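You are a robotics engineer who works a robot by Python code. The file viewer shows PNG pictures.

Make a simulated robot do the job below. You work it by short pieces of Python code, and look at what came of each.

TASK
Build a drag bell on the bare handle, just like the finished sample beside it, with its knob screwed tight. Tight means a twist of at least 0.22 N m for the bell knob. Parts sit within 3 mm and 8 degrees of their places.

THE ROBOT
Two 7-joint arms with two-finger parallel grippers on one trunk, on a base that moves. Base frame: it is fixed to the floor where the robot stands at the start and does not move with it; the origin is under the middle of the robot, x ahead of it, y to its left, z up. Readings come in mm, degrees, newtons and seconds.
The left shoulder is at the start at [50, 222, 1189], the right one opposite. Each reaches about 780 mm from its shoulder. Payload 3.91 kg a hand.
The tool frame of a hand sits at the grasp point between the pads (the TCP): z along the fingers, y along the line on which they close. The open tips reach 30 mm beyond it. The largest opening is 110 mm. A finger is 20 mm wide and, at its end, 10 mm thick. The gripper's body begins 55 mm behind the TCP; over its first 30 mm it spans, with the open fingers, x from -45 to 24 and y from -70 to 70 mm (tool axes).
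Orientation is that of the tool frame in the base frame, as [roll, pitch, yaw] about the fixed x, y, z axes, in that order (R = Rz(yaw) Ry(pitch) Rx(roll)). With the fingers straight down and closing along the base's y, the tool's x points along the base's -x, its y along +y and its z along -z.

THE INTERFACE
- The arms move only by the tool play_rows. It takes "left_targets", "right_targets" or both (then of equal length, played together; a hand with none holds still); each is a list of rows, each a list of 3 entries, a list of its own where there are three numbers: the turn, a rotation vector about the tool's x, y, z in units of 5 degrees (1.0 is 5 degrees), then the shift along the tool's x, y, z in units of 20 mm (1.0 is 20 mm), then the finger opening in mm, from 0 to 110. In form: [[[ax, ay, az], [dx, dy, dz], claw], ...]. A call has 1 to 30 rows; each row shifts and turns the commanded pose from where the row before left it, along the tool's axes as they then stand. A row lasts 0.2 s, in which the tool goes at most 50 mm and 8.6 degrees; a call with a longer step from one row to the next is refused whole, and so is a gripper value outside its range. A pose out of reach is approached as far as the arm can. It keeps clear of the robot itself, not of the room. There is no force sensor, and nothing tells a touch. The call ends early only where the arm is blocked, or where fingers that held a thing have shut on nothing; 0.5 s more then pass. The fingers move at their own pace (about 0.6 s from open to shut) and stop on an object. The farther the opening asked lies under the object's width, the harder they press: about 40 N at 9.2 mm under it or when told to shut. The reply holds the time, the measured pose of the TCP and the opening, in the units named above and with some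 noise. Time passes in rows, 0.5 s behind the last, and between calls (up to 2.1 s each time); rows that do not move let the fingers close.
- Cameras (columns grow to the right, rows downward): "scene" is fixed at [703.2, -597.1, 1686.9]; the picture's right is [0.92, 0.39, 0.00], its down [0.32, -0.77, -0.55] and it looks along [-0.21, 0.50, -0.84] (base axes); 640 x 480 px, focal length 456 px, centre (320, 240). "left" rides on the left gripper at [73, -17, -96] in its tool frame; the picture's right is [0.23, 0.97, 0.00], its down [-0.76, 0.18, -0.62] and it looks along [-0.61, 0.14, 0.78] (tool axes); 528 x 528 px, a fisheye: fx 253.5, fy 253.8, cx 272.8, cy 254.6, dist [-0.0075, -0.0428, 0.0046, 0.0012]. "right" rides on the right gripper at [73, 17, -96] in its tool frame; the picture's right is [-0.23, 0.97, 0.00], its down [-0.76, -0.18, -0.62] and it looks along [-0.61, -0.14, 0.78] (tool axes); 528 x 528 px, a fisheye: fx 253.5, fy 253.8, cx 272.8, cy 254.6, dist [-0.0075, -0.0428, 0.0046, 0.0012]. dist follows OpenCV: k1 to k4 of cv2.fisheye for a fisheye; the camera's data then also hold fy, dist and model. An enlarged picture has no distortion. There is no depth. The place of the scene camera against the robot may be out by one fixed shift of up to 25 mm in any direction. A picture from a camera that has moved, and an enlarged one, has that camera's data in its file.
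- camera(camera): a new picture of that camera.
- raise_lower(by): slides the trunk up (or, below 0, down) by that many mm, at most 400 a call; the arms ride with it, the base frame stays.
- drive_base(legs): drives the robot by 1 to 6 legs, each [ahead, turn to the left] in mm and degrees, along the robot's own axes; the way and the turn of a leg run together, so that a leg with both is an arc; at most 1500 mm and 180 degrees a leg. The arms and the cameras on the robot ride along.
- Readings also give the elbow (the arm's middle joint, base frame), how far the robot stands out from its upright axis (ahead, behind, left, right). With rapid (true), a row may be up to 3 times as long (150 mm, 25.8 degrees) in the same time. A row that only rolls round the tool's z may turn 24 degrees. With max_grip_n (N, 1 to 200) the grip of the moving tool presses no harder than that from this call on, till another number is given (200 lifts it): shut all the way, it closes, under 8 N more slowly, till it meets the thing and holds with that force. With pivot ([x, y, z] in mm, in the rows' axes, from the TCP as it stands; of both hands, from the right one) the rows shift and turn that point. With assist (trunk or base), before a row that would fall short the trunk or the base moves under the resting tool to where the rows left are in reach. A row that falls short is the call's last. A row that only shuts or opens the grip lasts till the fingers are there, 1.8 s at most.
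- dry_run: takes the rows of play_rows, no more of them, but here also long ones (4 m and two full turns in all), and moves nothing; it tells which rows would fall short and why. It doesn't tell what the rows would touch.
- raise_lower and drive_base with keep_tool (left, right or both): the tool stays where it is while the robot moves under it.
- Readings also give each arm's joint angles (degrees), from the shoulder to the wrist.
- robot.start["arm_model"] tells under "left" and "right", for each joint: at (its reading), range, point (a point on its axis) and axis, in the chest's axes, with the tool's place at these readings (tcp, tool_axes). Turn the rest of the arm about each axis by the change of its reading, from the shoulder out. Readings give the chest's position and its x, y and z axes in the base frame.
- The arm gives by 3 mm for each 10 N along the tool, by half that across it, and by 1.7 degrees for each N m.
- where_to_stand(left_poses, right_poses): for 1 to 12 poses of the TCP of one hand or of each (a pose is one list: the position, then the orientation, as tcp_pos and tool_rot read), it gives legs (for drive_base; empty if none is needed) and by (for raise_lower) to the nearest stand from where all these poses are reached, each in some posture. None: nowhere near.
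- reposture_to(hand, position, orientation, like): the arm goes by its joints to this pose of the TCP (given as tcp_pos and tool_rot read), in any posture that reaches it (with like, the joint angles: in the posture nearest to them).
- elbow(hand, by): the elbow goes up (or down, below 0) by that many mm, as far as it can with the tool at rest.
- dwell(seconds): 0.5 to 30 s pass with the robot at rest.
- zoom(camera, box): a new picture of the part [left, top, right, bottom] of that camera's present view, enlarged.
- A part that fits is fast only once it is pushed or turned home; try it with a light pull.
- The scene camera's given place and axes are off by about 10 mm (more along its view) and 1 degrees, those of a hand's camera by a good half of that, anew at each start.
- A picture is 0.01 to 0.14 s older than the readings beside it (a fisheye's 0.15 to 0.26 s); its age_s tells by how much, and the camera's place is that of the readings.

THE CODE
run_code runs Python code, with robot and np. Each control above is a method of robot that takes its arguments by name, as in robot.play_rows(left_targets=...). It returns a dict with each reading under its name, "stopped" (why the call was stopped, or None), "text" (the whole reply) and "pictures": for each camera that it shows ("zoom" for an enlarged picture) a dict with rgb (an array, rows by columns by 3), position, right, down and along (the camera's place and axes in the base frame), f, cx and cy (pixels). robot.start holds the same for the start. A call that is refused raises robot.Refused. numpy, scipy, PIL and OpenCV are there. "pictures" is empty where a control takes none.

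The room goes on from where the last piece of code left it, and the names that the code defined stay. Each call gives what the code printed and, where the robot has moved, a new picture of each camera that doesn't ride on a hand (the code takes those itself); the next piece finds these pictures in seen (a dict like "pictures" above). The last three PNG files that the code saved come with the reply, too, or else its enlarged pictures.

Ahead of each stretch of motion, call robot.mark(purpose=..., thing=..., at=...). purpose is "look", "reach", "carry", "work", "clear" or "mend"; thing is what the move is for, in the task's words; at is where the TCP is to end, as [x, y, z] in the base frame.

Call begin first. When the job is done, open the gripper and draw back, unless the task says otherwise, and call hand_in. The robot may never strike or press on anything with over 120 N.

Request:
begin()

```text
The code runs in /workdir/runs/start0.
clock: 0.0
left_tcp_pos: [401.8, 33.9, 1195.6]
left_tool_rot: [180.0, 0.0, -180.0]
left_width: 109.9
left_joint angles: [118.9, 18.7, -89.3, 89.0, 117.5, -99.9, 72.9]
left_elbow: [301.2, 300.2, 1328.2]
right_tcp_pos: [341.1, -215.4, 1196.7]
right_tool_rot: [-179.9, 0.1, 179.9]
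right_width: 109.8
right_joint angles: [-23.7, 133.0, 49.9, 114.1, 132.3, -88.7, 50.9]
right_elbow: [149.5, -430.2, 1377.9]
trunk travel left (down, up): [-431.0, 52.0]
robot x, y, heading: [-2.0, 1.4, 0.3]
stands out: [447.0, 293.0, 356.0, 502.0]
chest position: [-0.3, -0.9, 1189.4]
chest axes: [[1.0, 0.0, 0.0], [0.0, 1.0, 0.0], [0.0, 0.0, 1.0]]
at 0 s; pictures: scene
```

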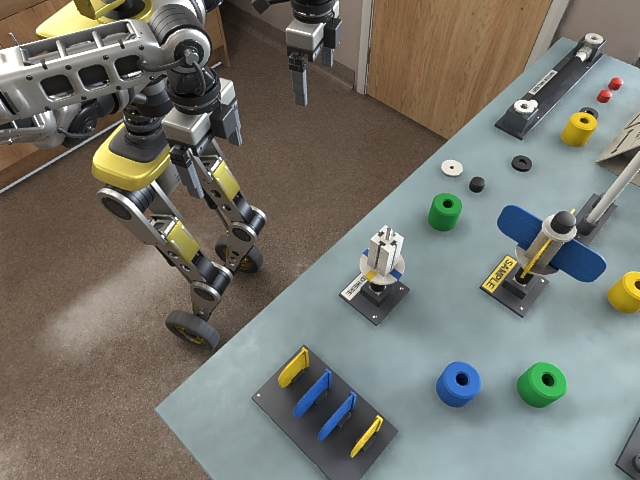

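```python
from PIL import Image
import cv2, json
print(robot.start.keys())
print(robot.start['arm_model'])
print({k:v for k,v in robot.start['pictures']['scene'].items() if k!='rgb'})
def save(p,n): Image.fromarray(p['rgb']).save(n)
z=robot.zoom(camera='scene',box=[470,180,630,330]); save(z['pictures']['zoom'],'a.png'); print(z['text'], z['pictures']['zoom']['rgb'].shape)
z=robot.zoom(camera='scene',box=[320,210,440,330]); save(z['pictures']['zoom'],'b.png')
z=robot.zoom(camera='scene',box=[240,330,410,480]); save(z['pictures']['zoom'],'c.png')
```

```text
dict_keys(['stopped', 'text', 'clock', 'left_tcp_pos', 'left_tool_rot', 'left_width', 'left_joint angles', 'left_elbow', 'right_tcp_pos', 'right_tool_rot', 'right_width', 'right_joint angles', 'right_elbow', 'trunk travel left (down, up)', 'robot x, y, heading', 'stands out', 'chest position', 'chest axes', 'pictures', 'arm_model'])
{'left': {'at': [118.87, 18.69, -89.34, 89.03, 117.48, -99.93, 72.95], 'range': [[-66.0, 170.0], [-23.0, 147.0], [-147.0, 147.0], [2.0, 144.0], [-164.0, 164.0], [-115.0, 115.0], [-172.0, 172.0]], 'point': [[50.0, 157.8, 0.0], [50.0, 222.2, 0.0], [124.1, 250.8, 40.8], [302.4, 298.6, 139.4], [345.5, 218.6, 164.4], [402.1, 34.2, 198.2], [402.1, 34.2, 143.2]], 'axis': [[0.0, -1.0, 0.0], [-0.4829, 0.0, 0.8757], [-0.8295, -0.3204, -0.4574], [0.4861, -0.0109, -0.8738], [-0.2889, 0.9417, -0.1725], [-0.956, -0.2934, 0.0], [-0.0001, 0.0001, 1.0]], 'slides': [False, False, False, False, False, False, False], 'tcp': [402.1, 34.2, 8.2], 'tool_axes': [[-1.0, -0.0001, -0.0001], [-0.0001, 1.0, -0.0001], [0.0001, -0.0001, -1.0]]}, 'right': {'at': [-23.7, 132.97, 49.94, 114.1, 132.32, -88.66, 50.91], 'range': [[-66.0, 170.0], [-23.0, 147.0], [-147.0, 147.0], [2.0, 144.0], [-164.0, 164.0], [-115.0, 115.0], [-172.0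, 172.0]], 'point': [[50.0, -157.8, 0.0], [50.0, -222.2, 0.0], [74.5, -287.6, 55.7], [147.8, -429.5, 190.8], [217.7, -367.2, 202.2], [341.4, -215.5, 197.7], [341.4, -215.4, 142.7]], 'axis': [[0.0, -1.0, 0.0], [-0.9157, 0.0, 0.4019], [0.274, -0.7317, 0.6242], [-0.5115, 0.4387, 0.7388], [0.6316, 0.775, -0.0229], [0.7752, -0.6317, 0.0005], [0.0007, 0.0001, -1.0]], 'slides': [False, False, False, False, False, False, False], 'tcp': [341.5, -215.4, 7.7], 'tool_axes': [[-1.0, 0.0016, -0.0007], [0.0016, 1.0, 0.0001], [0.0007, 0.0001, -1.0]]}}
{'position': array([ 703.2, -597.1, 1686.9]), 'right': array([0.9217, 0.388 , 0.    ]), 'down': array([ 0.3246, -0.7711, -0.5478]), 'along': array([-0.2125,  0.5049, -0.8366]), 'f': 455.6, 'cx': 320.0, 'cy': 240.0, 'age_s': 0.022}
3.20 times; it has an f, cx and cy of its own (480, 640, 3)
at 0 s; pictures: a.png, b.png, c.png
```

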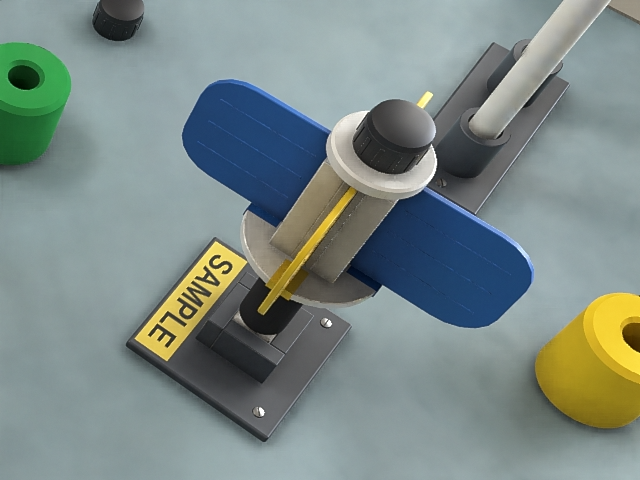

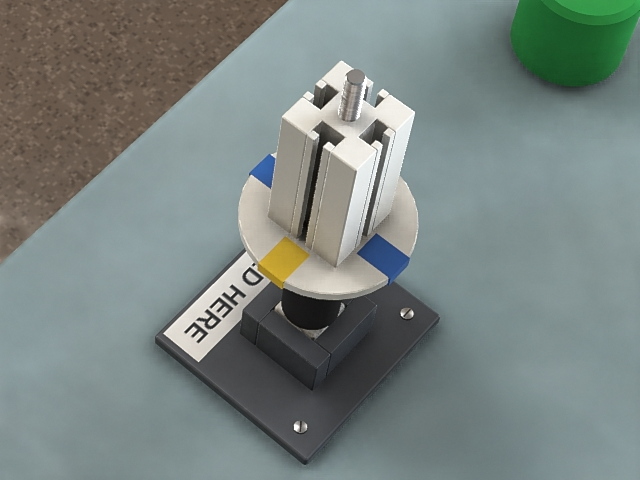

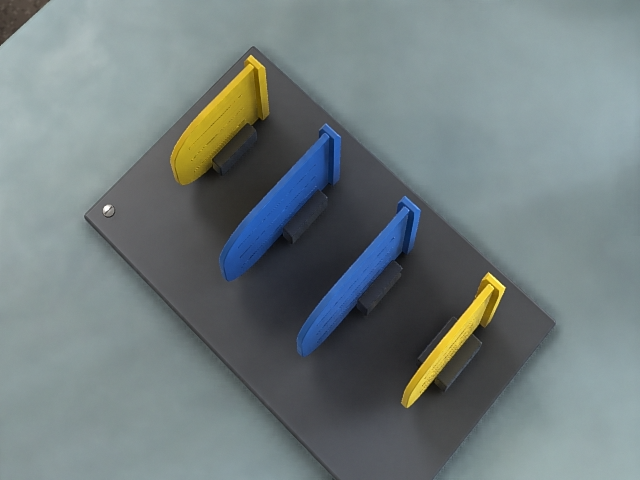

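```python
z=robot.zoom(camera='scene',box=[420,130,550,230]); save(z['pictures']['zoom'],'a.png')
L=robot.camera(camera='left'); save(L['pictures']['left'],'b.png')
R=robot.camera(camera='right'); save(R['pictures']['right'],'c.png')
print({k:v for k,v in R['pictures']['right'].items() if k!='rgb'})
print(R['text'])
```

```text
{'position': array([ 270.2, -197.9, 1292.2]), 'right': array([2.269e-01, 9.739e-01, 4.000e-04]), 'down': array([ 0.761 , -0.1776,  0.624 ]), 'along': array([ 0.6078, -0.1413, -0.7814]), 'f': 253.5, 'cx': 272.8, 'cy': 254.6, 'fy': 253.8, 'dist': array([-0.0075, -0.0428,  0.0046,  0.0012]), 'model': 'fisheye', 'age_s': 0.228}
taken
at 0 s; pictures: a.png, b.png, c.png
```

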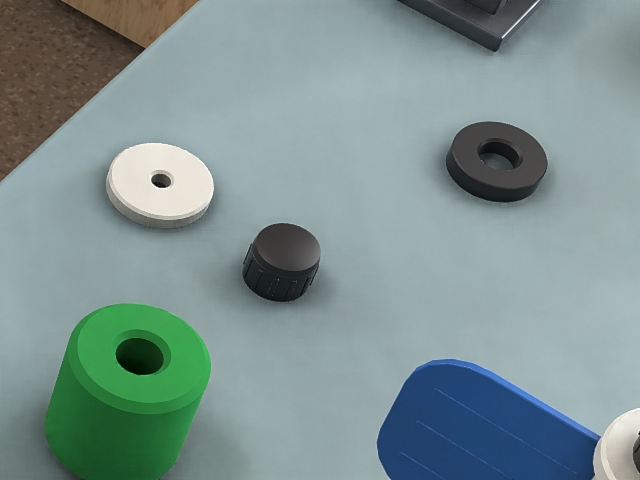

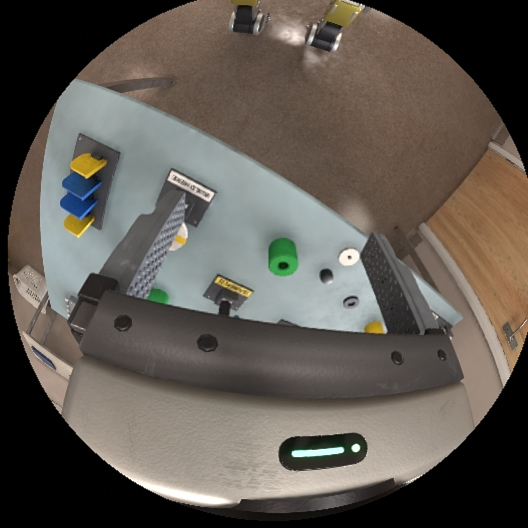

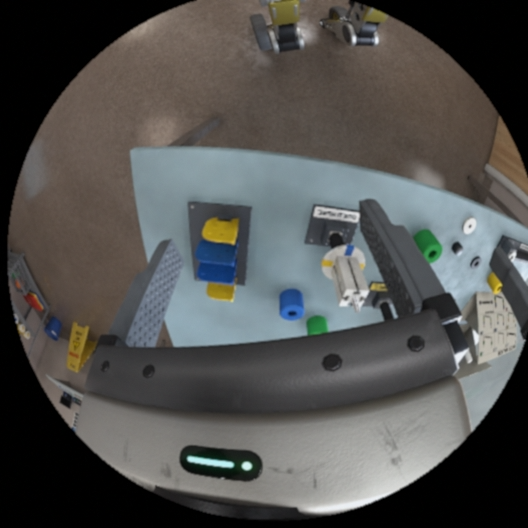

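```python
import pickle
from scipy.spatial.transform import Rotation as Rot
from scipy.optimize import least_squares
np.set_printoptions(precision=2,suppress=True,linewidth=150)
P={}
def ray(p,u,v):
    if p.get('model')=='fisheye':
        K=np.array([[p['f'],0,p['cx']],[0,p['fy'],p['cy']],[0,0,1]])
        x,y=cv2.fisheye.undistortPoints(np.array([[[u,v]]],float),K,np.array(p['dist'],float))[0,0]
    else:
        x=(u-p['cx'])/p['f'];y=(v-p['cy'])/p.get('fy',p['f'])
    d=x*np.array(p['right'])+y*np.array(p['down'])+np.array(p['along'])
    return np.array(p['position'],float),d/np.linalg.norm(d)
def proj(p,X):
    X=np.atleast_2d(np.array(X,float))-p['position']
    c=np.stack([X@p['right'],X@p['down'],X@p['along']],1)
    if p.get('model')=='fisheye':
        r=np.hypot(c[:,0],c[:,1]);th=np.arctan2(r,c[:,2]);k=p['dist']
        td=th*(1+k[0]*th**2+k[1]*th**4+k[2]*th**6+k[3]*th**8)
        return np.stack([p['cx']+p['f']*td*c[:,0]/r,p['cy']+p['fy']*td*c[:,1]/r],1)
    return np.stack([p['cx']+p['f']*c[:,0]/c[:,2],p['cy']+p.get('fy',p['f'])*c[:,1]/c[:,2]],1)
def tri(obs):
    A=np.zeros((3,3));b=np.zeros(3);rs=[]
    for p,u,v in obs:
        o,d=ray(p,u,v);M=np.eye(3)-np.outer(d,d);A+=M;b+=M@o;rs.append((o,M))
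    X=np.linalg.solve(A,b)
    return X,[round(float(np.linalg.norm(M@(X-o))),2) for o,M in rs]
def onz(p,u,v,z):
    o,d=ray(p,u,v);return o+d*(z-o[2])/d[2]
def zm(name,cam,box,f=None):
    z=robot.zoom(camera=cam,box=box)['pictures']['zoom'];P[name]=z;z['cam']=cam
    if f: save(z,f)
    return z
def cm(name,cam,f=None):
    z=robot.camera(camera=cam)['pictures'][cam];P[name]=z;z['cam']=cam
    if f: save(z,f)
    return z
cm('S0','scene');cm('L0','left');cm('R0','right')
zm('R0hub','right',[290,195,410,315],'a.png')
zm('R0fin','right',[165,195,285,315],'b.png')
zm('L0knob','left',[260,215,370,325],'c.png')
print({k:v for k,v in P['R0hub'].items() if k!='rgb'},P['R0hub']['rgb'].shape)
```

```text
{'position': array([ 270.2, -197.9, 1292.2]), 'right': array([0.23, 0.97, 0.  ]), 'down': array([ 0.76, -0.18,  0.62]), 'along': array([ 0.61, -0.14, -0.78]), 'f': 954.6, 'cx': -65.0, 'cy': 262.0, 'age_s': 0.228, 'cam': 'right'} (528, 528, 3)
at 0 s; pictures: a.png, b.png, c.png
```

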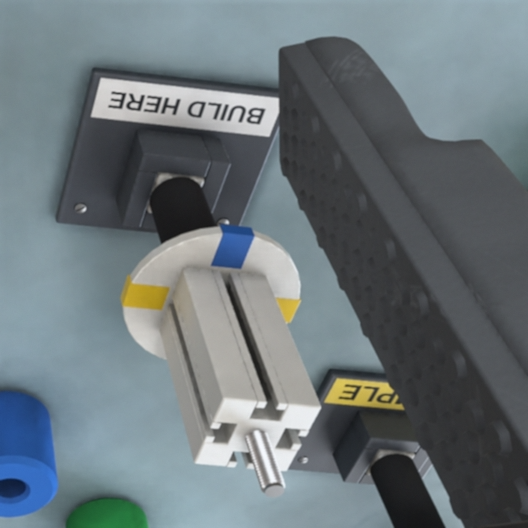

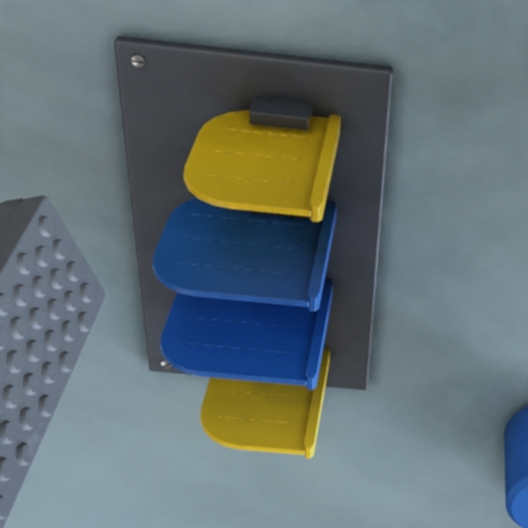

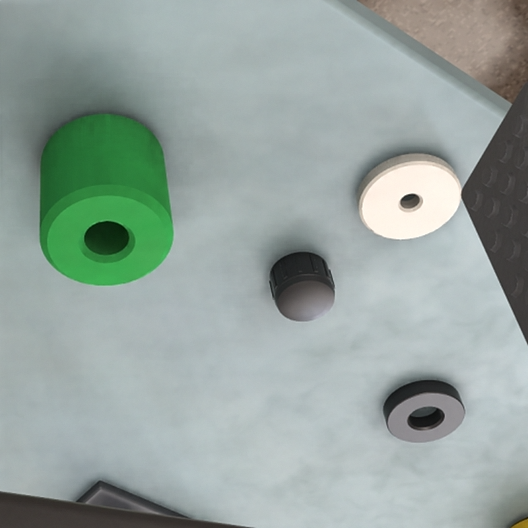

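```python
zm('S0hub','scene',[335,215,441,295],'a.png')
zm('S0fin1','scene',[255,340,361,420],'b.png')
zm('S0fin2','scene',[300,385,406,465],'c.png')
```

```text
at 0 s; pictures: a.png, b.png, c.png
```

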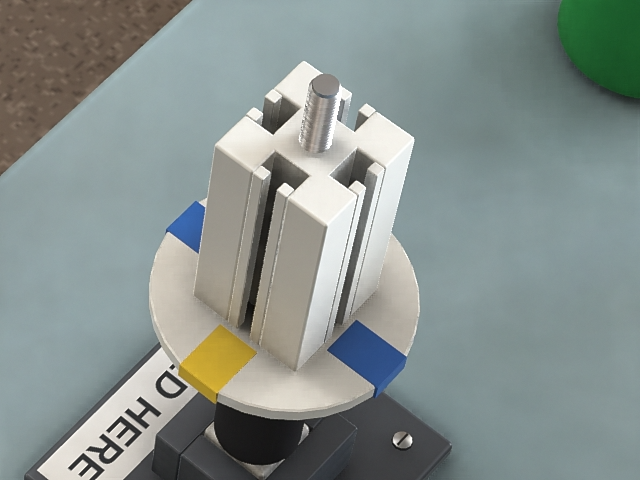

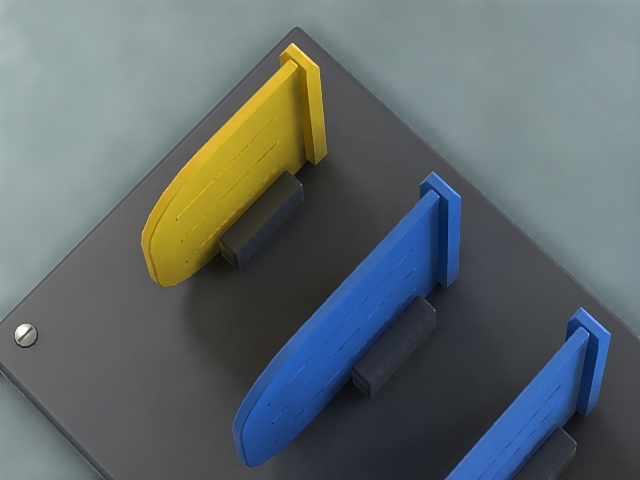

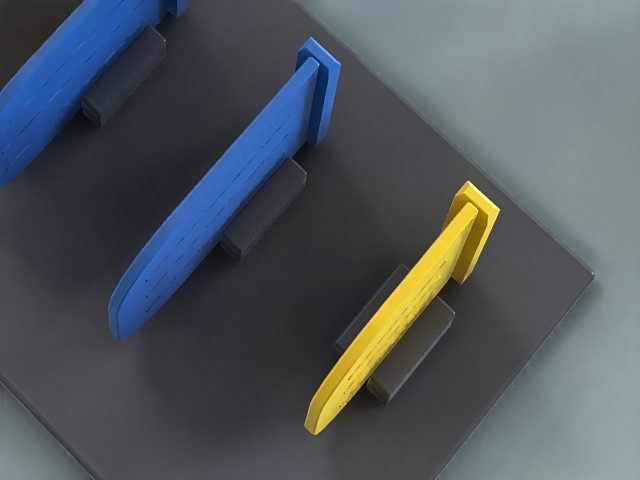

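```python
zm('S0samp','scene',[495,200,611,287],'a.png')
zm('L0hub','left',[140,160,260,280],'b.png')
zm('L0fin','left',[40,125,160,245],'c.png')
```

```text
at 0 s; pictures: a.png, b.png, c.png
```

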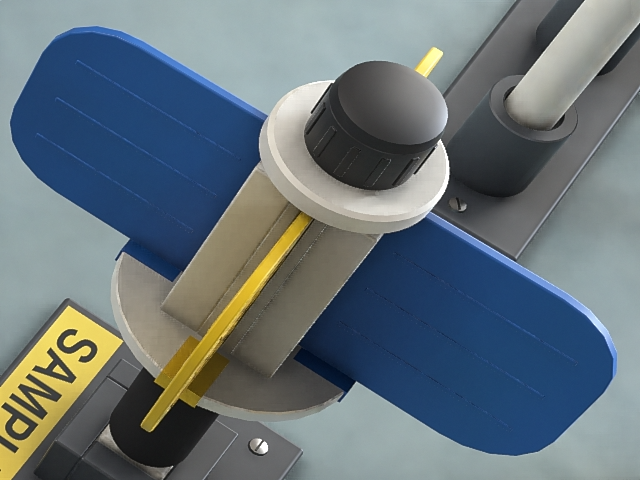

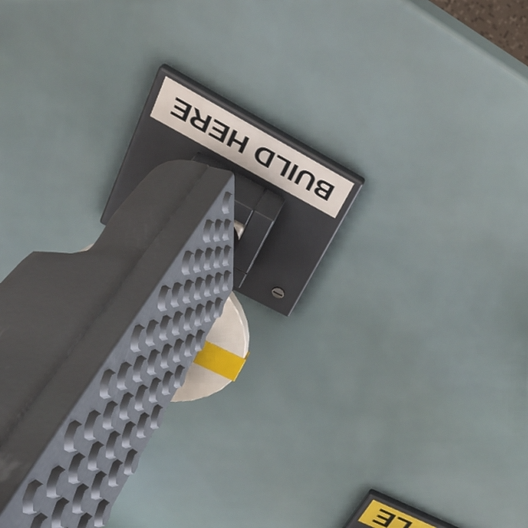

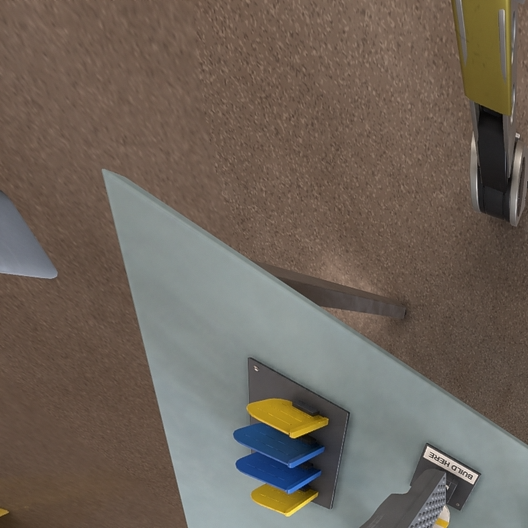

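```python
zm('S0knob','scene',[420,130,550,230]); zm('S0hubw','scene',[320,210,440,330]); zm('S0finw','scene',[240,330,410,480]); zm('S0sampw','scene',[470,180,630,330])
def T(*o): return tri([(P[n],u,v) for n,u,v in o])
print('stud',T(('S0hub',325,84),('R0hub',274,490)))
print('--',T(('S0hub',215,147),('R0hub',222,398)))
print('+-',T(('S0hub',327,226),('R0hub',194,463)))
print('++',T(('S0hub',414,140),('R0hub',288,471)))
print('-+',T(('S0hub',305,61),('R0hub',320,406)))
print('screw',T(('S0hub',402,440),('R0hub',224,223),('L0hub',278,293)))
print('screw RL',T(('R0hub',224,223),('L0hub',278,293)))
print('screw2',T(('S0hubw',300,427),('R0hub',81,208)))
print('rack screw',T(('S0fin1',25,335),('R0fin',138,61),('L0fin',256,369)))
print('cap',T(('S0knob',161,179),('L0knob',410,202)))
print('knob',T(('S0knob',286,245),('L0knob',306,301)))
print('ring',T(('S0knob',499,154),('L0knob',426,418)))
print('green',T(('S0knob',141,354),('L0knob',106,239)))
print('fin1 root',T(('S0fin1',303,57),('R0fin',317,215)))
print('fin2 root',T(('S0fin1',444,186),('R0fin',314,305)))
print('fin3 root',T(('S0fin1',592,321),('R0fin',311,384)))
print('fin4 root',T(('S0fin2',481,197),('R0fin',309,454)))
```

```text
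stud (array([ 638.  , -129.28, 1025.04]), [0.11, 0.11])
-- (array([ 610.97, -142.28,  992.21]), [1.04, 1.04])
+- (array([ 651.23, -157.67,  994.59]), [1.21, 1.21])
++ (array([ 666.49, -115.43,  993.97]), [0.82, 0.82])
-+ (array([626.3 , -99.63, 991.63]), [0.03, 0.03])
screw (array([685.55, -96.43, 771.3 ]), [5.45, 2.44, 7.45])
screw RL (array([669.19, -97.47, 789.81]), [2.34, 2.34])
screw2 (array([ 655.83, -183.89,  770.  ]), [3.26, 3.26])
rack screw (array([ 489.82, -437.31,  779.38]), [15.74, 4.4, 11.75])
cap (array([706.91, 324.83, 755.97]), [1.6, 1.6])
knob (array([780.87, 281.19, 779.13]), [1.53, 1.53])
ring (array([879.49, 410.09, 766.71]), [3.55, 3.55])
green (array([724.33, 135.81, 824.08]), [1.32, 1.32])
fin1 root (array([ 559.01, -342.7 ,  864.82]), [7.6, 7.6])
fin2 root (array([ 615.17, -363.49,  867.15]), [7.22, 7.22])
fin3 root (array([ 670.63, -384.12,  869.96]), [6.93, 6.93])
fin4 root (array([ 726.8 , -404.82,  871.79]), [6.5, 6.5])
at 0 s; pictures: 021_zoom.png, 022_zoom.png, 023_zoom.png
```

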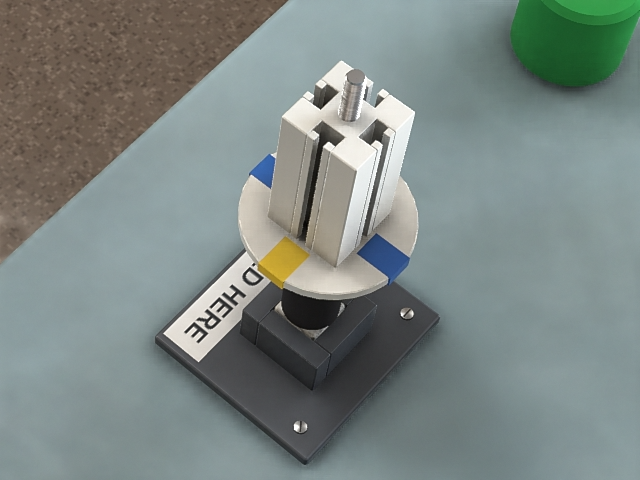

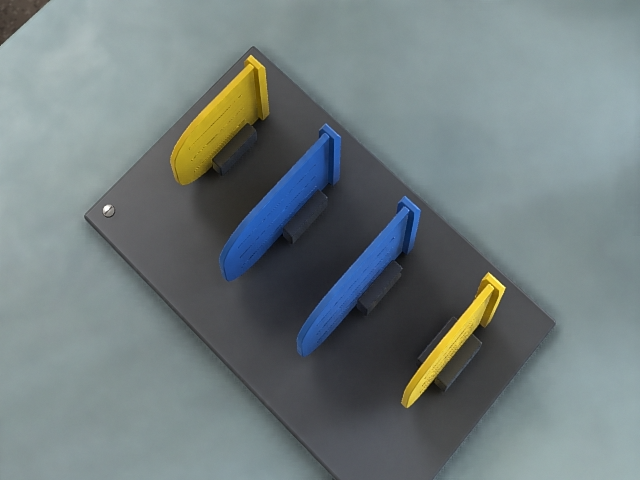

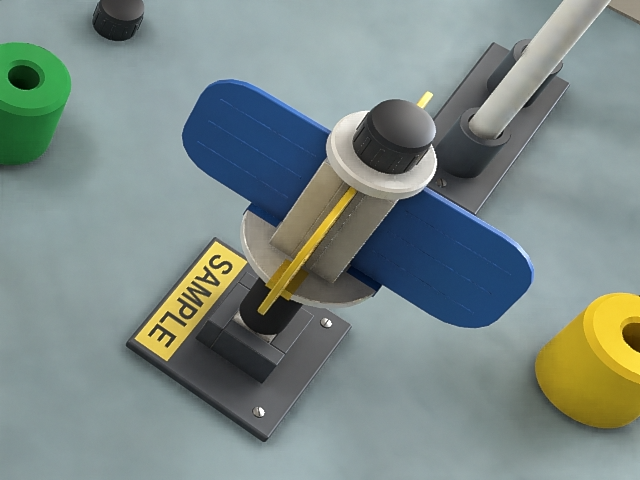

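```python
for i in range(4):
    r=robot.camera(camera='right'); p=r['pictures']['right']; print(p['position'],np.round(p['along'],4).tolist(),np.round(p['right'],4).tolist())
print(r.keys())
zm('S0rf','scene',[150,130,256,210],'a.png')
zm('S0lf','scene',[260,40,366,120],'b.png')
zm('S0body','scene',[60,100,380,360],'c.png')
def Rm(rpy): return Rot.from_euler('xyz',rpy,degrees=True).as_matrix()
s=robot.start
for h,names in (('right',['R0hub','R0fin']),('left',['L0hub','L0knob'])):
    R_=Rm(s[h+'_tool_rot']);t=np.array(s[h+'_tcp_pos'])
    for n in names:
        print(n,proj(P[n],[t+R_@np.array([x,y,30]) for y in(-55,55) for x in (10,-10)]).round(0).tolist())
```

```text
[ 270.2 -197.9 1292.2] [0.6078, -0.1413, -0.7814] [0.2269, 0.9739, 0.0004]
[ 270.2 -197.9 1292.2] [0.6078, -0.1413, -0.7814] [0.2269, 0.9739, 0.0004]
[ 270.2 -197.9 1292.2] [0.6078, -0.1413, -0.7814] [0.2269, 0.9739, 0.0004]
[ 270.2 -197.9 1292.2] [0.6078, -0.1413, -0.7814] [0.2269, 0.9739, 0.0004]
dict_keys(['stopped', 'text', 'taken', 'pictures'])
R0hub [[-439.0, 137.0], [-383.0, 239.0], [304.0, -21.0], [303.0, 105.0]]
R0fin [[76.0, 128.0], [136.0, 237.0], [872.0, -41.0], [871.0, 94.0]]
L0hub [[219.0, 143.0], [220.0, 264.0], [931.0, 295.0], [878.0, 393.0]]
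L0knob [[-373.0, -144.0], [-373.0, 3.0], [490.0, 41.0], [426.0, 160.0]]
at 0 s; pictures: a.png, b.png, c.png
```

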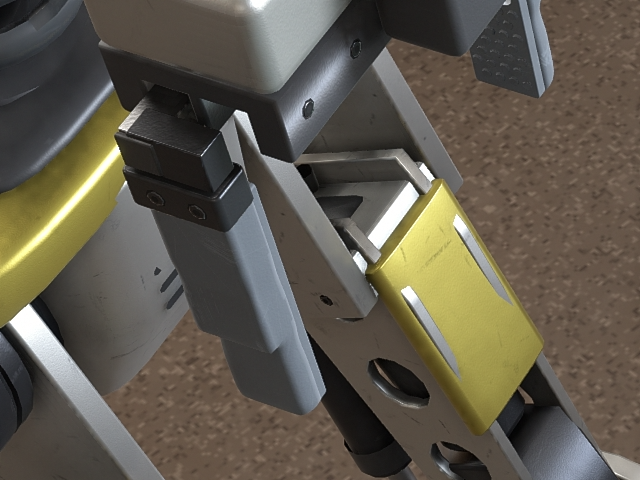

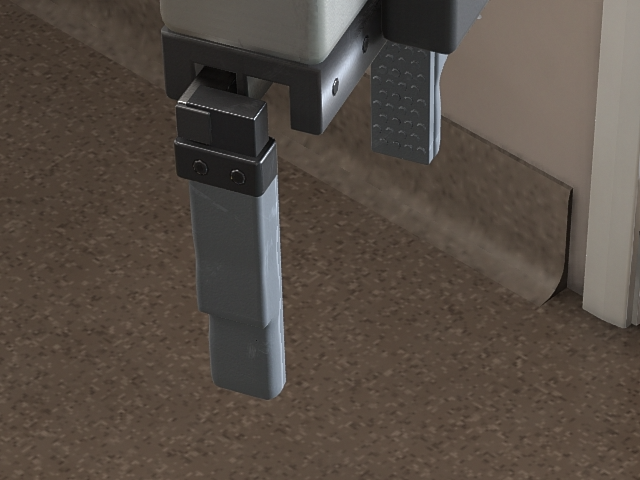

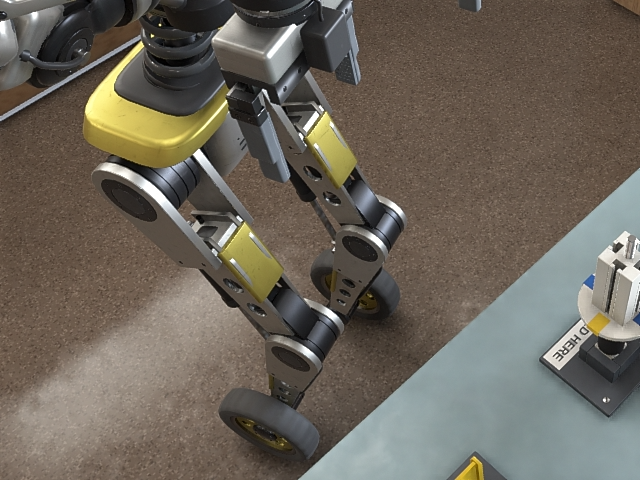

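```python
zm('R0knob','right',[415,212,487,284],'a.png')
zm('L0samp','left',[190,245,278,333],'b.png')
zm('L0fin2','left',[62,140,142,240],'c.png')
for n in ['R0knob','L0samp','L0fin2']: print(n,P[n]['f'],P[n]['cx'],P[n]['cy'])
```

```text
R0knob 922.7 -584.7 298.9
L0samp 1415.2 497.7 56.3
L0fin2 691.9 923.4 536.5
at 0 s; pictures: a.png, b.png, c.png
```

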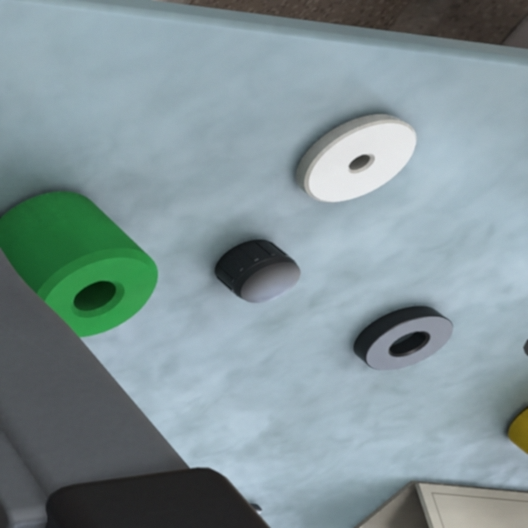

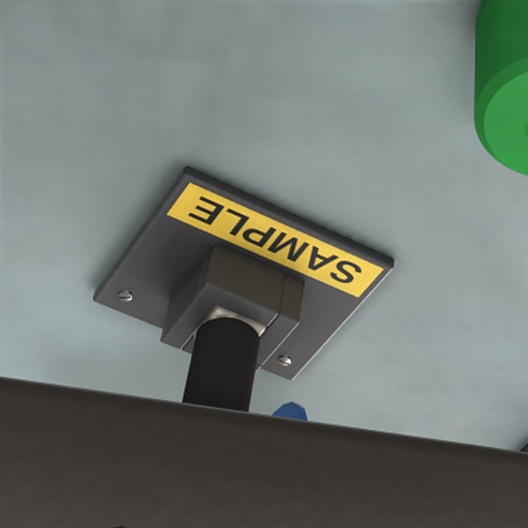

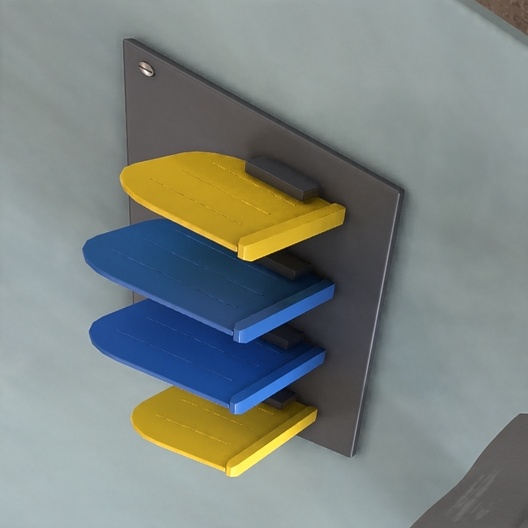

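```python
zm('L0tipR','left',[330,205,430,305],'a.png')
zm('R0corner','right',[115,130,215,230],'b.png')
zm('S0corner','scene',[140,360,280,465],'c.png')
```

```text
at 0 s; pictures: a.png, b.png, c.png
```

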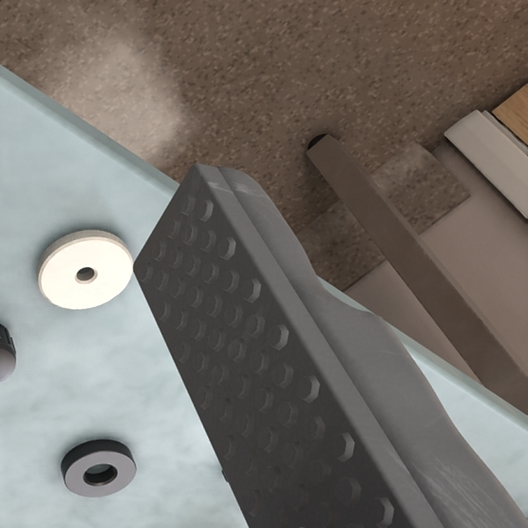

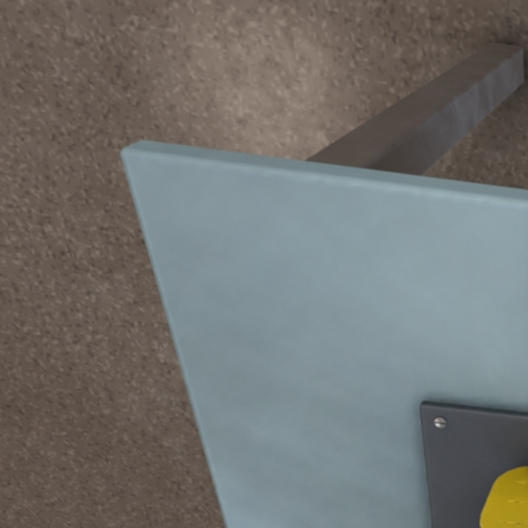

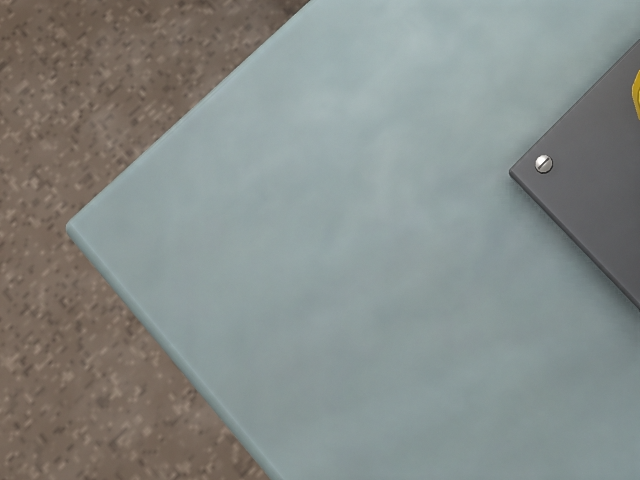

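```python
from scipy.sparse import lil_matrix
OBS=[]
def ob(pt,*o,s=1.5):
    for n,u,v in o: OBS.append((pt,n,u,v,s))
ob('stud',('S0hub',325,84),('R0hub',274,490))
ob('h--',('S0hub',215,147),('R0hub',222,398))
ob('h+-',('S0hub',327,226),('R0hub',194,463))
ob('h++',('S0hub',414,140),('R0hub',288,471))
ob('h-+',('S0hub',305,61),('R0hub',320,406))
ob('scr1',('S0hub',402,440),('R0hub',224,223),('L0hub',278,293))
ob('scr2',('S0hubw',300,427),('R0hub',81,208))
ob('scr3',('S0fin1',25,335),('R0fin',138,61),('L0fin2',147,69))
ob('scr4',('S0sampw',259,412),('L0samp',125,296),('R0hub',304,460))
ob('scr5',('S0samp',258,446),('L0samp',285,361))
ob('cap',('S0knob',161.5,179),('L0knob',410,202),('R0knob',361,163))
ob('ring',('S0knob',499,154),('L0knob',426,418),('R0knob',410,344))
ob('green',('S0knob',142,352),('L0knob',106,241),('R0knob',98,299))
ob('knob',('S0knob',286,246),('L0knob',305,300),('R0knob',270,282),s=3)
ob('lab--',('S0hubw',163,333),('L0hub',166,76),('R0hub',101,77))
ob('lab+-',('S0hubw',199,362),('L0hub',150,117),('R0hub',90,117))
ob('slab--',('S0sampw',134,339),('L0samp',190,182),('R0hub',336,378))
ob('slab+-',('S0sampw',167,362),('L0samp',166,214),('R0hub',324,403))
ob('slab-+',('S0samp',69,306),('L0samp',384,268))
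ob('slab++',('S0samp',123,340),('L0samp',358,297))
ob('f1',('S0fin1',303,56),('R0fin',316,218),('L0fin2',243,253),s=3)
ob('f2',('S0fin1',444,185),('R0fin',314,307),('L0fin2',239,336),s=3)
ob('f3',('S0fin1',592,320),('R0fin',311,386),('L0fin2',235,408),s=3)
ob('f4',('S0fin2',481,196),('R0fin',309,455),('L0fin2',231,471),s=3)
# finger corners: (pic,u,v,hand pose,sx,sy,width)
FOBS=[]
s=robot.start
pR=(np.array(s['right_tcp_pos']),Rm(s['right_tool_rot'])); pL=(np.array(s['left_tcp_pos']),Rm(s['left_tool_rot']))
FOBS+=[('R0hub',279,49,pR,1,1,110),('R0hub',281,172,pR,-1,1,110),('R0fin',46,196,pR,1,-1,110),('R0fin',105,293,pR,-1,-1,110),
('L0hub',234,174,pL,1,-1,110),('L0hub',233,290,pL,-1,-1,110),('L0tipR',194,163,pL,1,1,110),('L0tipR',133,267,pL,-1,1,110),
('S0rf',474,82,pR,1,1,110),('S0rf',538,98,pR,-1,1,110),('S0lf',372,151,pL,1,1,110),('S0lf',428,165,pL,-1,1,110)]
CAL={c:np.zeros(6) for c in('scene','left','right')}
def corr(p,c=None,sh=None):
    if c is None: c=CAL[p['cam']]
    Rc=np.stack([p['right'],p['down'],p['along']],1)
    q=dict(p);q['position']=p['position']+Rc@c[:3]
    R2=Rc@Rot.from_rotvec(np.radians(c[3:])).as_matrix()
    if sh is not None:
        q['position']=q['position']+sh[:3];R2=Rot.from_rotvec(np.radians(sh[3:])).as_matrix()@R2
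    q['right'],q['down'],q['along']=R2.T
    return q
SAMEZ=[['scr1','scr2','scr3','scr4','scr5'],['lab--','lab+-','slab--','slab+-','slab-+','slab++'],['h--','h+-','h++','h-+'],['f1','f2','f3','f4']]
def shot(n): return (P[n]['cam'],)+tuple(P[n]['position'])
SH={}
def BA(verbose=True):
    global X,FP,SH
    names=sorted({o[0] for o in OBS})
    shots=sorted({shot(o[1]) for o in OBS if P[o[1]]['cam']!='scene'})
    x0=np.r_[CAL['scene'],CAL['left'],CAL['right'],[10,0,30],np.zeros(6*len(shots)),np.concatenate([tri([(corr(P[o[1]]),o[2],o[3]) for o in OBS if o[0]==n])[0] for n in names])]
    k0=21+6*len(shots)
    pics=sorted({o[1] for o in OBS}|{o[0] for o in FOBS})
    def res(x):
        C={'scene':x[:6],'left':x[6:12],'right':x[12:18]};fp=x[18:21]
        S={k:x[21+6*i:27+6*i] for i,k in enumerate(shots)}
        Xs={n:x[k0+3*i:k0+3+3*i] for i,n in enumerate(names)}
        Q={n:corr(P[n],C[P[n]['cam']],S.get(shot(n))) for n in pics}
        r=[(proj(Q[n],Xs[pt])[0]-[u,v])/s for pt,n,u,v,s in OBS]
        for n,u,v,(t,R_),sx,sy,w in FOBS:
            r.append((proj(corr(P[n],C[P[n]['cam']]),t+R_@np.array([sx*fp[0],sy*(w/2+fp[1]),fp[2]]))[0]-[u,v])/3)
        for g in SAMEZ:
            z=np.array([Xs[n][2] for n in g if n in Xs]);r.append((z-z.mean())/0.3)
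        r+=[x[:3]/17,x[3:6]/1,x[6:9]/5,x[9:12]/.6,x[12:15]/5,x[15:18]/.6,(fp-[10,0,30])/[1,1,2],x[21:k0]/np.tile([.3,.3,.3,.07,.07,.07],len(shots))]
        return np.concatenate(r)
    sol=least_squares(res,x0,loss='soft_l1',f_scale=2,x_scale='jac')
    x=sol.x;sd=np.sqrt(np.diag(np.linalg.inv(sol.jac.T@sol.jac)))
    CAL.update(scene=x[:6],left=x[6:12],right=x[12:18]);FP=x[18:21]
    SH={k:x[21+6*i:27+6*i] for i,k in enumerate(shots)}
    X={n:x[k0+3*i:k0+3+3*i] for i,n in enumerate(names)}
    print('cost',sol.cost,'FP',FP)
    for i,c in enumerate(CAL): print(c,CAL[c],sd[6*i:6*i+6])
    r=res(x)
    for i,o in enumerate(OBS):
        if np.abs(r[2*i:2*i+2]).max()>1.7: print('res',o,r[2*i:2*i+2]*o[4])
    print('fing',r[2*len(OBS):2*len(OBS)+2*len(FOBS)]*3)
    if verbose:
        for i,n in enumerate(names): print(n,X[n],sd[k0+3*i:k0+3+3*i])
BA()
```

```text
cost 13.841299024666673 FP [ 9.65  0.52 28.97]
scene [-16.09  -5.42 -10.26   0.61  -0.63   0.34] [3.88 3.3  3.63 0.23 0.26 0.13]
left [-3.87 -3.95  1.51  0.1   0.15 -0.21] [0.61 1.24 1.66 0.17 0.2  0.15]
right [ 5.51 -9.1  -0.56 -0.12 -0.52 -0.12] [0.48 1.31 1.66 0.22 0.15 0.14]
fing [-0.31  0.2  -0.89 -5.76 -0.76  0.28  0.94  3.53  0.68 -1.15  0.43 -0.46 -0.37  0.12 -1.17  0.85  1.39 -3.11 -0.56 -0.06  0.3  -0.04  1.    0.11]
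cap [676.81 300.77 791.44] [2.57 2.99 3.47]
f1 [ 535.71 -339.49  879.57] [1.64 1.46 2.92]
f2 [ 591.43 -359.95  879.56] [1.82 1.52 2.92]
f3 [ 646.88 -380.42  879.58] [2.04 1.58 2.93]
f4 [ 703.03 -401.29  879.58] [2.29 1.65 2.93]
green [696.1  124.97 851.19] [2.14 1.85 2.88]
h++ [ 640.27 -116.58 1003.98] [1.42 1.03 2.33]
h+- [ 625.39 -157.06 1004.05] [1.39 0.93 2.33]
h-+ [ 599.99 -101.71 1003.97] [1.25 0.98 2.33]
h-- [ 584.91 -142.77 1004.01] [1.22 0.88 2.33]
knob [749.87 262.64 807.15] [3.04 3.22 3.86]
lab+- [ 564.7  -170.94  790.17] [1.7  1.23 3.04]
lab-- [ 539.82 -161.63  790.16] [1.61 1.2  3.04]
ring [845.93 388.34 793.76] [3.39 3.63 3.45]
scr1 [661.01 -98.38 791.06] [2.   1.38 3.1 ]
scr2 [ 628.48 -186.11  791.06] [1.98 1.38 3.12]
scr3 [ 473.96 -431.77  791.11] [1.67 1.83 3.12]
scr4 [913.42 -47.73 791.08] [3.22 1.85 3.13]
scr5 [945.4   39.92 791.07] [3.34 2.16 3.12]
slab++ [886.64  70.21 790.2 ] [3.05 2.09 3.05]
slab+- [849.29 -32.74 790.17] [2.89 1.73 3.05]
slab-+ [862.7   79.   790.12] [2.93 2.07 3.05]
slab-- [824.55 -23.69 790.14] [2.76 1.7  3.05]
stud [ 612.07 -129.34 1034.33] [1.28 0.95 2.33]
at 0 s; pictures: none, as the robot has not moved
```

```python
def Q(n): return corr(P[n],None,SH.get(shot(n)))
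TH=-20.3
def axes(th): 
    a=np.radians(th);return np.array([np.cos(a),np.sin(a),0]),np.array([-np.sin(a),np.cos(a),0])
ex,ey=axes(TH);ez=np.array([0,0,1.])
HC=np.mean([X[k] for k in('h--','h+-','h++','h-+')],0);print(HC)
def loc(p,o): d=p-o;return np.array([d@ex,d@ey,p[2]])
for u,v in [(215,147),(327,226),(414,140),(305,61),(253,173),(262,179),(270,171),(261,165),(275,151),(311,175),(296,190),(285,183),(277,190),(287,197),(331,174),(356,148),(374,161),(384,168),(376,176),(366,170),(357,181),(366,186),(357,195),(348,187)]:
    print((u,v),loc(onz(Q('S0hub'),u,v,HC[2]),HC))
def onplane(p,u,v,o,n):
    a,d=ray(p,u,v);return a+d*((o-a)@n)/(d@n)
print('hub bottom',loc(onplane(Q('S0hub'),296,372,X['h+-'],ey),HC))
for f,pts in (('f1',[(184,170),(212,204),(310,214),(328,118),(226,111),(340,116)]),('f2',[(153,262),(175,290),(308,304)]),('f3',[(161,342),(178,368),(306,382)]),('f4',[(202,416),(220,443),(305,452)])):
    for u,v in pts: print(f,loc(onplane(Q('R0fin'),u,v,X[f],ex),X[f]))
for u,v in [(293,43),(319,66),(280,55),(306,76),(289,60),(298,66)]: print(loc(onz(Q('S0fin1'),u,v,880),X['f1']))
print('table corner',onz(Q('S0corner'),67,227,783),onz(Q('S0'),562,38,783),onz(Q('S0'),400,185,783))
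print('pelvis',[onz(Q('S0body'),u,v,z) for z in(750,850) for u,v in[(85,135),(160,168),(225,108)]])
print('wheel',onz(Q('S0body'),272,445,100),onz(Q('S0body'),356,290,100))
print('hip',onplane(Q('S0body'),127,198,np.array([0,-200,0]),np.array([0,1,0])),'knee',onplane(Q('S0body'),292,356,np.array([0,-200,0]),np.array([0,1,0])))
print('sample top',onz(Q('S0samp'),390,100,1040))
```

```text
[ 612.64 -129.53 1004.  ]
(215, 147) [ -21.43  -21.87 1004.  ]
(327, 226) [  21.41  -21.12 1004.  ]
(414, 140) [  21.56   21.33 1004.  ]
(305, 61) [ -21.49   22.06 1004.  ]
(253, 173) [  -6.89  -21.39 1004.  ]
(262, 179) [  -3.51  -21.23 1004.  ]
(270, 171) [  -3.56  -17.33 1004.  ]
(261, 165) [  -6.95  -17.48 1004.  ]
(275, 151) [  -7.05  -10.6  1004.  ]
(311, 175) [   6.48  -10.03 1004.  ]
(296, 190) [   6.54  -17.36 1004.  ]
(285, 183) [   2.52  -17.64 1004.  ]
(277, 190) [   2.33  -21.25 1004.  ]
(287, 197) [   6.13  -21.17 1004.  ]
(331, 174) [  10.7    -5.64 1004.  ]
(356, 148) [  10.39    7.   1004.  ]
(374, 161) [  17.34    6.94 1004.  ]
(384, 168) [  21.14    6.97 1004.  ]
(376, 176) [  21.15    3.02 1004.  ]
(366, 170) [  17.58    2.69 1004.  ]
(357, 181) [  18.05   -2.31 1004.  ]
(366, 186) [  21.16   -1.89 1004.  ]
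(357, 195) [  21.17   -6.3  1004.  ]
(348, 187) [  17.39   -5.86 1004.  ]
hub bottom [ 21.6  -21.4  915.18]
f1 [  0.   -71.14 851.52]
f1 [ -0.   -51.53 877.91]
f1 [  0.    -3.53 877.94]
f1 [ -0.    -5.69 786.25]
f1 [ -0.   -61.9  790.53]
f1 [ -0.     0.68 782.71]
f2 [  0.   -90.16 856.17]
f2 [  0.   -73.49 877.12]
f2 [  0.    -3.55 878.13]
f3 [  0.   -89.91 856.83]
f3 [ -0.   -75.72 876.23]
f3 [ -0.    -3.65 878.12]
f4 [  0.   -69.11 857.03]
f4 [  0.   -54.12 877.07]
f4 [ -0.   -3.1 878.4]
[ -5.03   0.93 880.  ]
[  6.06   1.12 880.  ]
[ -5.27  -4.6  880.  ]
[  5.34  -3.92 880.  ]
[ -2.1   -3.84 880.  ]
[  1.29  -3.32 880.  ]
table corner [ 296.84 -532.02  783.  ] [ 879.17 1032.85  783.  ] [566.16 196.59 783.  ]
pelvis [array([-246.21,  -58.34,  750.  ]), array([-101.02,  -69.07,  750.  ]), array([-79.72,  70.17, 750.  ]), array([-147.63, -115.91,  850.  ]), array([ -17.75, -125.51,  850.  ]), array([  1.31,  -0.94, 850.  ])]
wheel [  -1.6  -215.98  100.  ] [-20.7  169.86 100.  ]
hip [   1.02 -200.    883.42] knee [ 157.77 -200.    576.52]
sample top [ 896.32    9.31 1040.  ]
at 0 s; pictures: none, as the robot has not moved
```

```python
def Rh(h):  # fingers down, tool x at heading h
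    a=np.radians(h);x=np.array([np.cos(a),np.sin(a),0]);z=np.array([0,0,-1.]);return np.stack([x,np.cross(z,x),z],1)
def pose6(p,h): return [float(v) for v in list(p)+list(Rot.from_matrix(Rh(h)).as_euler('xyz',degrees=True))]
rp=[pose6(X[f]-32*ey-8*ez,TH+90) for f in('f1','f4')]+[pose6(HC+44*d+z*ez,h) for d,h in((-ey,TH+90),(ex,TH+180),(ey,TH+270),(-ex,TH)) for z in(-10,100)]
lp=[pose6([677,301,814],180),pose6([750,263,814],180),pose6(HC+31*ez,180),pose6(HC+90*ez,180)]
print(robot.where_to_stand(left_poses=lp,right_poses=rp)['text'])
print('table leg foot',onz(Q('R0corner'),507,48,0),onz(Q('L0tipR'),318,142,0))
print('thigh pad',[onplane(Q('S0body'),u,v,np.array([0,-180,0]),np.array([0,1,0])) for u,v in[(219,252),(262,299),(160,195)]])
```

```text
legs: [[0.0, 14.0], [309.2, 0.0], [0.0, -29.0]]
by: -100.0
table leg foot [ 351.75 -512.85    0.  ] [921.82 981.08   0.  ]
thigh pad [array([  88.54, -180.  ,  786.85]), array([ 126.56, -180.  ,  691.03]), array([  35.36, -180.  ,  882.45])]
at 0 s; pictures: scene
```

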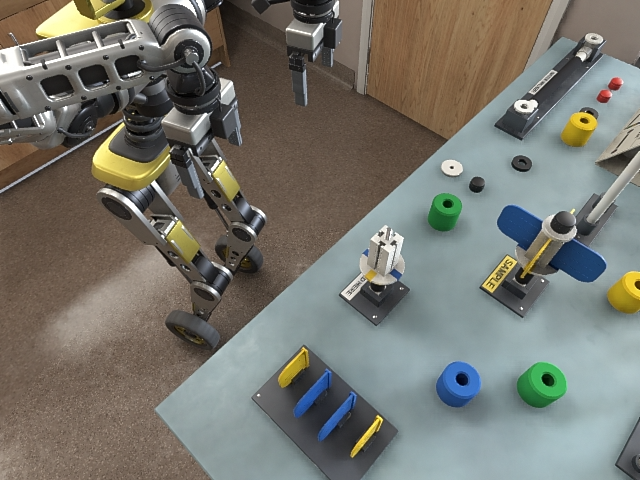

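```python
ST=robot.start
def cur(h): return np.array(ST[h+'_tcp_pos'],float),Rm(ST[h+'_tool_rot'])
def head(R_): return np.degrees(np.arctan2(R_[1,0],R_[0,0]))
def rows_from(p,R_,seq):
    rows=[]
    for q,S,w in seq:
        rows.append([[float(v) for v in np.degrees(Rot.from_matrix(R_.T@S).as_rotvec())/5],[float(v) for v in R_.T@(q-p)/20],float(w)]);p,R_=q,S
    return rows
for d,dz in((200,0),(240,0)):
    off=np.array([d,0,dz])
    p,R_=cur('right')
    seq=[(X['f1']-32*ey+100*ez,TH+90),(X['f1']-32*ey-8*ez,TH+90),(HC-44*ey+100*ez,TH+90),(HC-44*ey-10*ez,TH+90),(X['f4']-32*ey-8*ez,TH+90),(HC+44*ex+100*ez,TH+180),(HC+44*ex-10*ez,TH+180),(HC+44*ey+100*ez,TH+270),(HC+44*ey-10*ez,TH+270),(HC+44*ex+100*ez,TH+180),(X['f2']-32*ey-8*ez,TH+90),(HC-44*ex+100*ez,TH),(HC-44*ex-10*ez,TH)]
    print(d,robot.dry_run(right_targets=rows_from(p,R_,[(q-off,Rh(h),30) for q,h in seq]))['text'])
    p,R_=cur('left')
    seq=[(np.array([677,301,814.]),180),(HC+90*ez,180),(HC+31*ez,180),(np.array([750,263,814.]),180)]
    print(d,robot.dry_run(left_targets=rows_from(p,R_,[(q-off,Rh(h),30) for q,h in seq]))['text'])
```

```text
200 right hand would fall short: row 5, 7, 8, 9, 10, 12, 13 (row 5: joint 1, 2 at its end (1 is at the shoulder); short by 12.0 mm and 0.0 degrees; another posture of the arm reaches the last pose; with assist the robot looks for a place from which the rows are in reach)
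200 every row is in reach
240 right hand would fall short: row 4, 8, 9, 10, 12, 13 (row 4: joint 2, 7 at its end (1 is at the shoulder); short by 13.0 mm and 0.0 degrees; another posture of the arm reaches the last pose; with assist the robot looks for a place from which the rows are in reach)
240 left hand would fall short: row 2, 3 (row 2: the arm would meet the other arm; short by 16.0 mm and 0.0 degrees; another posture of the arm reaches the last pose; with assist the robot looks for a place from which the rows are in reach)
at 0 s; pictures: scene
```

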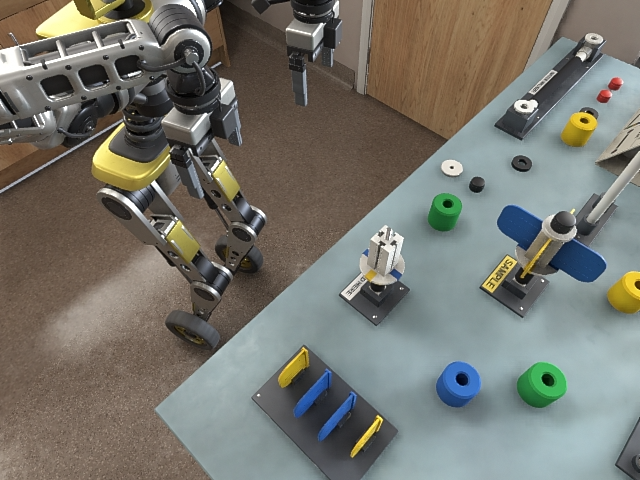

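```python
AM=robot.start['arm_model']
def rotm(a,t):
    a=np.array(a)/np.linalg.norm(a);K=np.array([[0,-a[2],a[1]],[a[2],0,-a[0]],[-a[1],a[0],0]]);return np.eye(3)+np.sin(t)*K+(1-np.cos(t))*K@K
def FK(h,q):
    m=AM[h];R_=np.eye(3);t=np.zeros(3);pts=[]
    for i in range(7):
        p=np.array(m['point'][i]);pts.append(R_@p+t);Ri=rotm(m['axis'][i],np.radians(q[i]-m['at'][i]))
        t=t+R_@(p-Ri@p);R_=R_@Ri
    return R_@np.array(m['tcp'])+t,R_@np.array(m['tool_axes']).T,pts
def IK(h,p,R_,q0,base):
    B=rotm([0,0,1],np.radians(base[3]));p=B.T@(p-np.array(base[:3]));R_=B.T@R_
    rg=np.array(AM[h]['range']);mid=rg.mean(1);hw=(rg[:,1]-rg[:,0])/2
    def r(q):
        a,S,_=FK(h,q);return np.r_[a-p,np.degrees(Rot.from_matrix(S.T@R_).as_rotvec())*3,0.6*((q-mid)/hw)**3]
    s=least_squares(r,np.clip(q0,rg[:,0]+1,rg[:,1]-1),bounds=(rg[:,0],rg[:,1]))
    return s.x,np.linalg.norm(s.fun[:6]),B@FK(h,s.x)[2][3]+base[:3]
seq=[('f1',X['f1']-32*ey-8*ez,TH+90),('f4',X['f4']-32*ey-8*ez,TH+90),('-y',HC-44*ey+100*ez,TH+90),('-y',HC-44*ey-10*ez,TH+90),('+x',HC+44*ex+100*ez,TH+180),('+x',HC+44*ex-10*ez,TH+180),('+y',HC+44*ey+100*ez,TH+270),('+y',HC+44*ey-10*ez,TH+270),('-x',HC-44*ex+100*ez,TH+360),('-x',HC-44*ex-10*ez,TH+360)]
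for base,q0 in (((200,0,1189,0),[80,35,-80,70,90,-90,0]),((240,0,1189,0),[80,35,-80,70,90,-90,0]),((240,0,1089,0),AM['right']['at'])):
    print(base,q0)
    for n,p,h in seq:
        q=np.array(q0,float);q[6]=190-h
        q,e,el=IK('right',p,Rh(h),q,base);print(n,q.round(0),round(e,1),el.round(0))
```

```text
(200, 0, 1189, 0) [80, 35, -80, 70, 90, -90, 0]
f1 [ 27.  82. -49. 118.  73. -75. 146.] 0.0 [ 288. -514. 1143.]
f4 [ 67.  58. -78.  69.  81. -78. 121.] 0.0 [ 412. -464. 1123.]
-y [ 123.   44. -110.  111.  113.  -86.  172.] 0.0 [ 444. -415. 1309.]
-y [ 126.   36. -135.  114.  110.  -60.  172.] 0.0 [ 461. -384. 1324.]
+x [ 112.   36. -100.   95.  108.  -91.   78.] 0.0 [ 486. -379. 1282.]
+x [ 96.  37. -99.  99.  94. -84.  81.] 0.0 [ 498. -386. 1211.]
+y [112.  29. -99.  98. 110. -90.  -2.] 0.0 [ 501. -348. 1290.]
+y [ 97.  30. -99. 102.  95. -83.   1.] 0.0 [ 517. -353. 1217.]
-x [115.  37. -98. 113. 111. -89. -85.] 0.0 [ 477. -387. 1291.]
-x [  98.   38. -100.  117.   93.  -83.  -81.] 0.0 [ 494. -390. 1219.]
(240, 0, 1189, 0) [80, 35, -80, 70, 90, -90, 0]
f1 [ 17.  90. -45. 125.  73. -67. 149.] 0.0 [ 308. -520. 1179.]
f4 [ 62.  66. -75.  81.  80. -77. 125.] 0.0 [ 416. -485. 1128.]
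-y [ 139.   42. -126.  120.  121.  -75.  172.] 0.0 [ 449. -410. 1357.]
-y [ 137.   30. -147.  123.  116.  -49.  172.] 2.9 [ 483. -361. 1369.]
+x [ 114.   40. -100.  105.  109.  -91.   85.] 0.0 [ 512. -396. 1285.]
+x [ 97.  41. -99. 109.  93. -84.  88.] 0.0 [ 527. -402. 1214.]
+y [114.  31. -98. 108. 111. -89.   5.] 0.0 [ 532. -361. 1294.]
+y [  98.   32. -100.  111.   94.  -82.    9.] 0.0 [ 550. -364. 1221.]
-x [116.  39. -96. 122. 113. -88. -79.] 0.0 [ 508. -396. 1294.]
-x [  99.   40. -100.  126.   93.  -82.  -74.] 0.0 [ 529. -397. 1222.]
(240, 0, 1089, 0) [-23.7, 132.97, 49.94, 114.1, 132.32, -88.66, 50.91]
f1 [  7. 108. -23. 131.  94. -66. 146.] 0.0 [ 298. -508. 1175.]
f4 [-50. 124.  23.  87. 116. -62. 121.] 0.0 [ 434. -464. 1188.]
-y [-29. 141.  55. 109. 135. -87. 164.] 0.0 [ 417. -396. 1295.]
-y [-38. 140.  49. 120. 123. -71. 171.] 0.0 [ 446. -402. 1268.]
+x [-44. 147.  67.  95. 127. -92.  75.] 0.0 [ 475. -370. 1270.]
+x [-52. 145.  60. 106. 118. -78.  80.] 0.0 [ 495. -380. 1237.]
+y [-58. 147.  90. 101. 119. -98.   1.] 14.5 [ 512. -368. 1225.]
+y [-66. 147.  80. 109. 110. -86.   5.] 5.3 [ 529. -368. 1192.]
-x [-39. 145.  72. 111. 133. -89. -91.] 0.0 [ 454. -378. 1283.]
-x [-48. 144.  65. 123. 119. -75. -84.] 0.0 [ 484. -381. 1251.]
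at 0 s; pictures: none, as the robot has not moved
```

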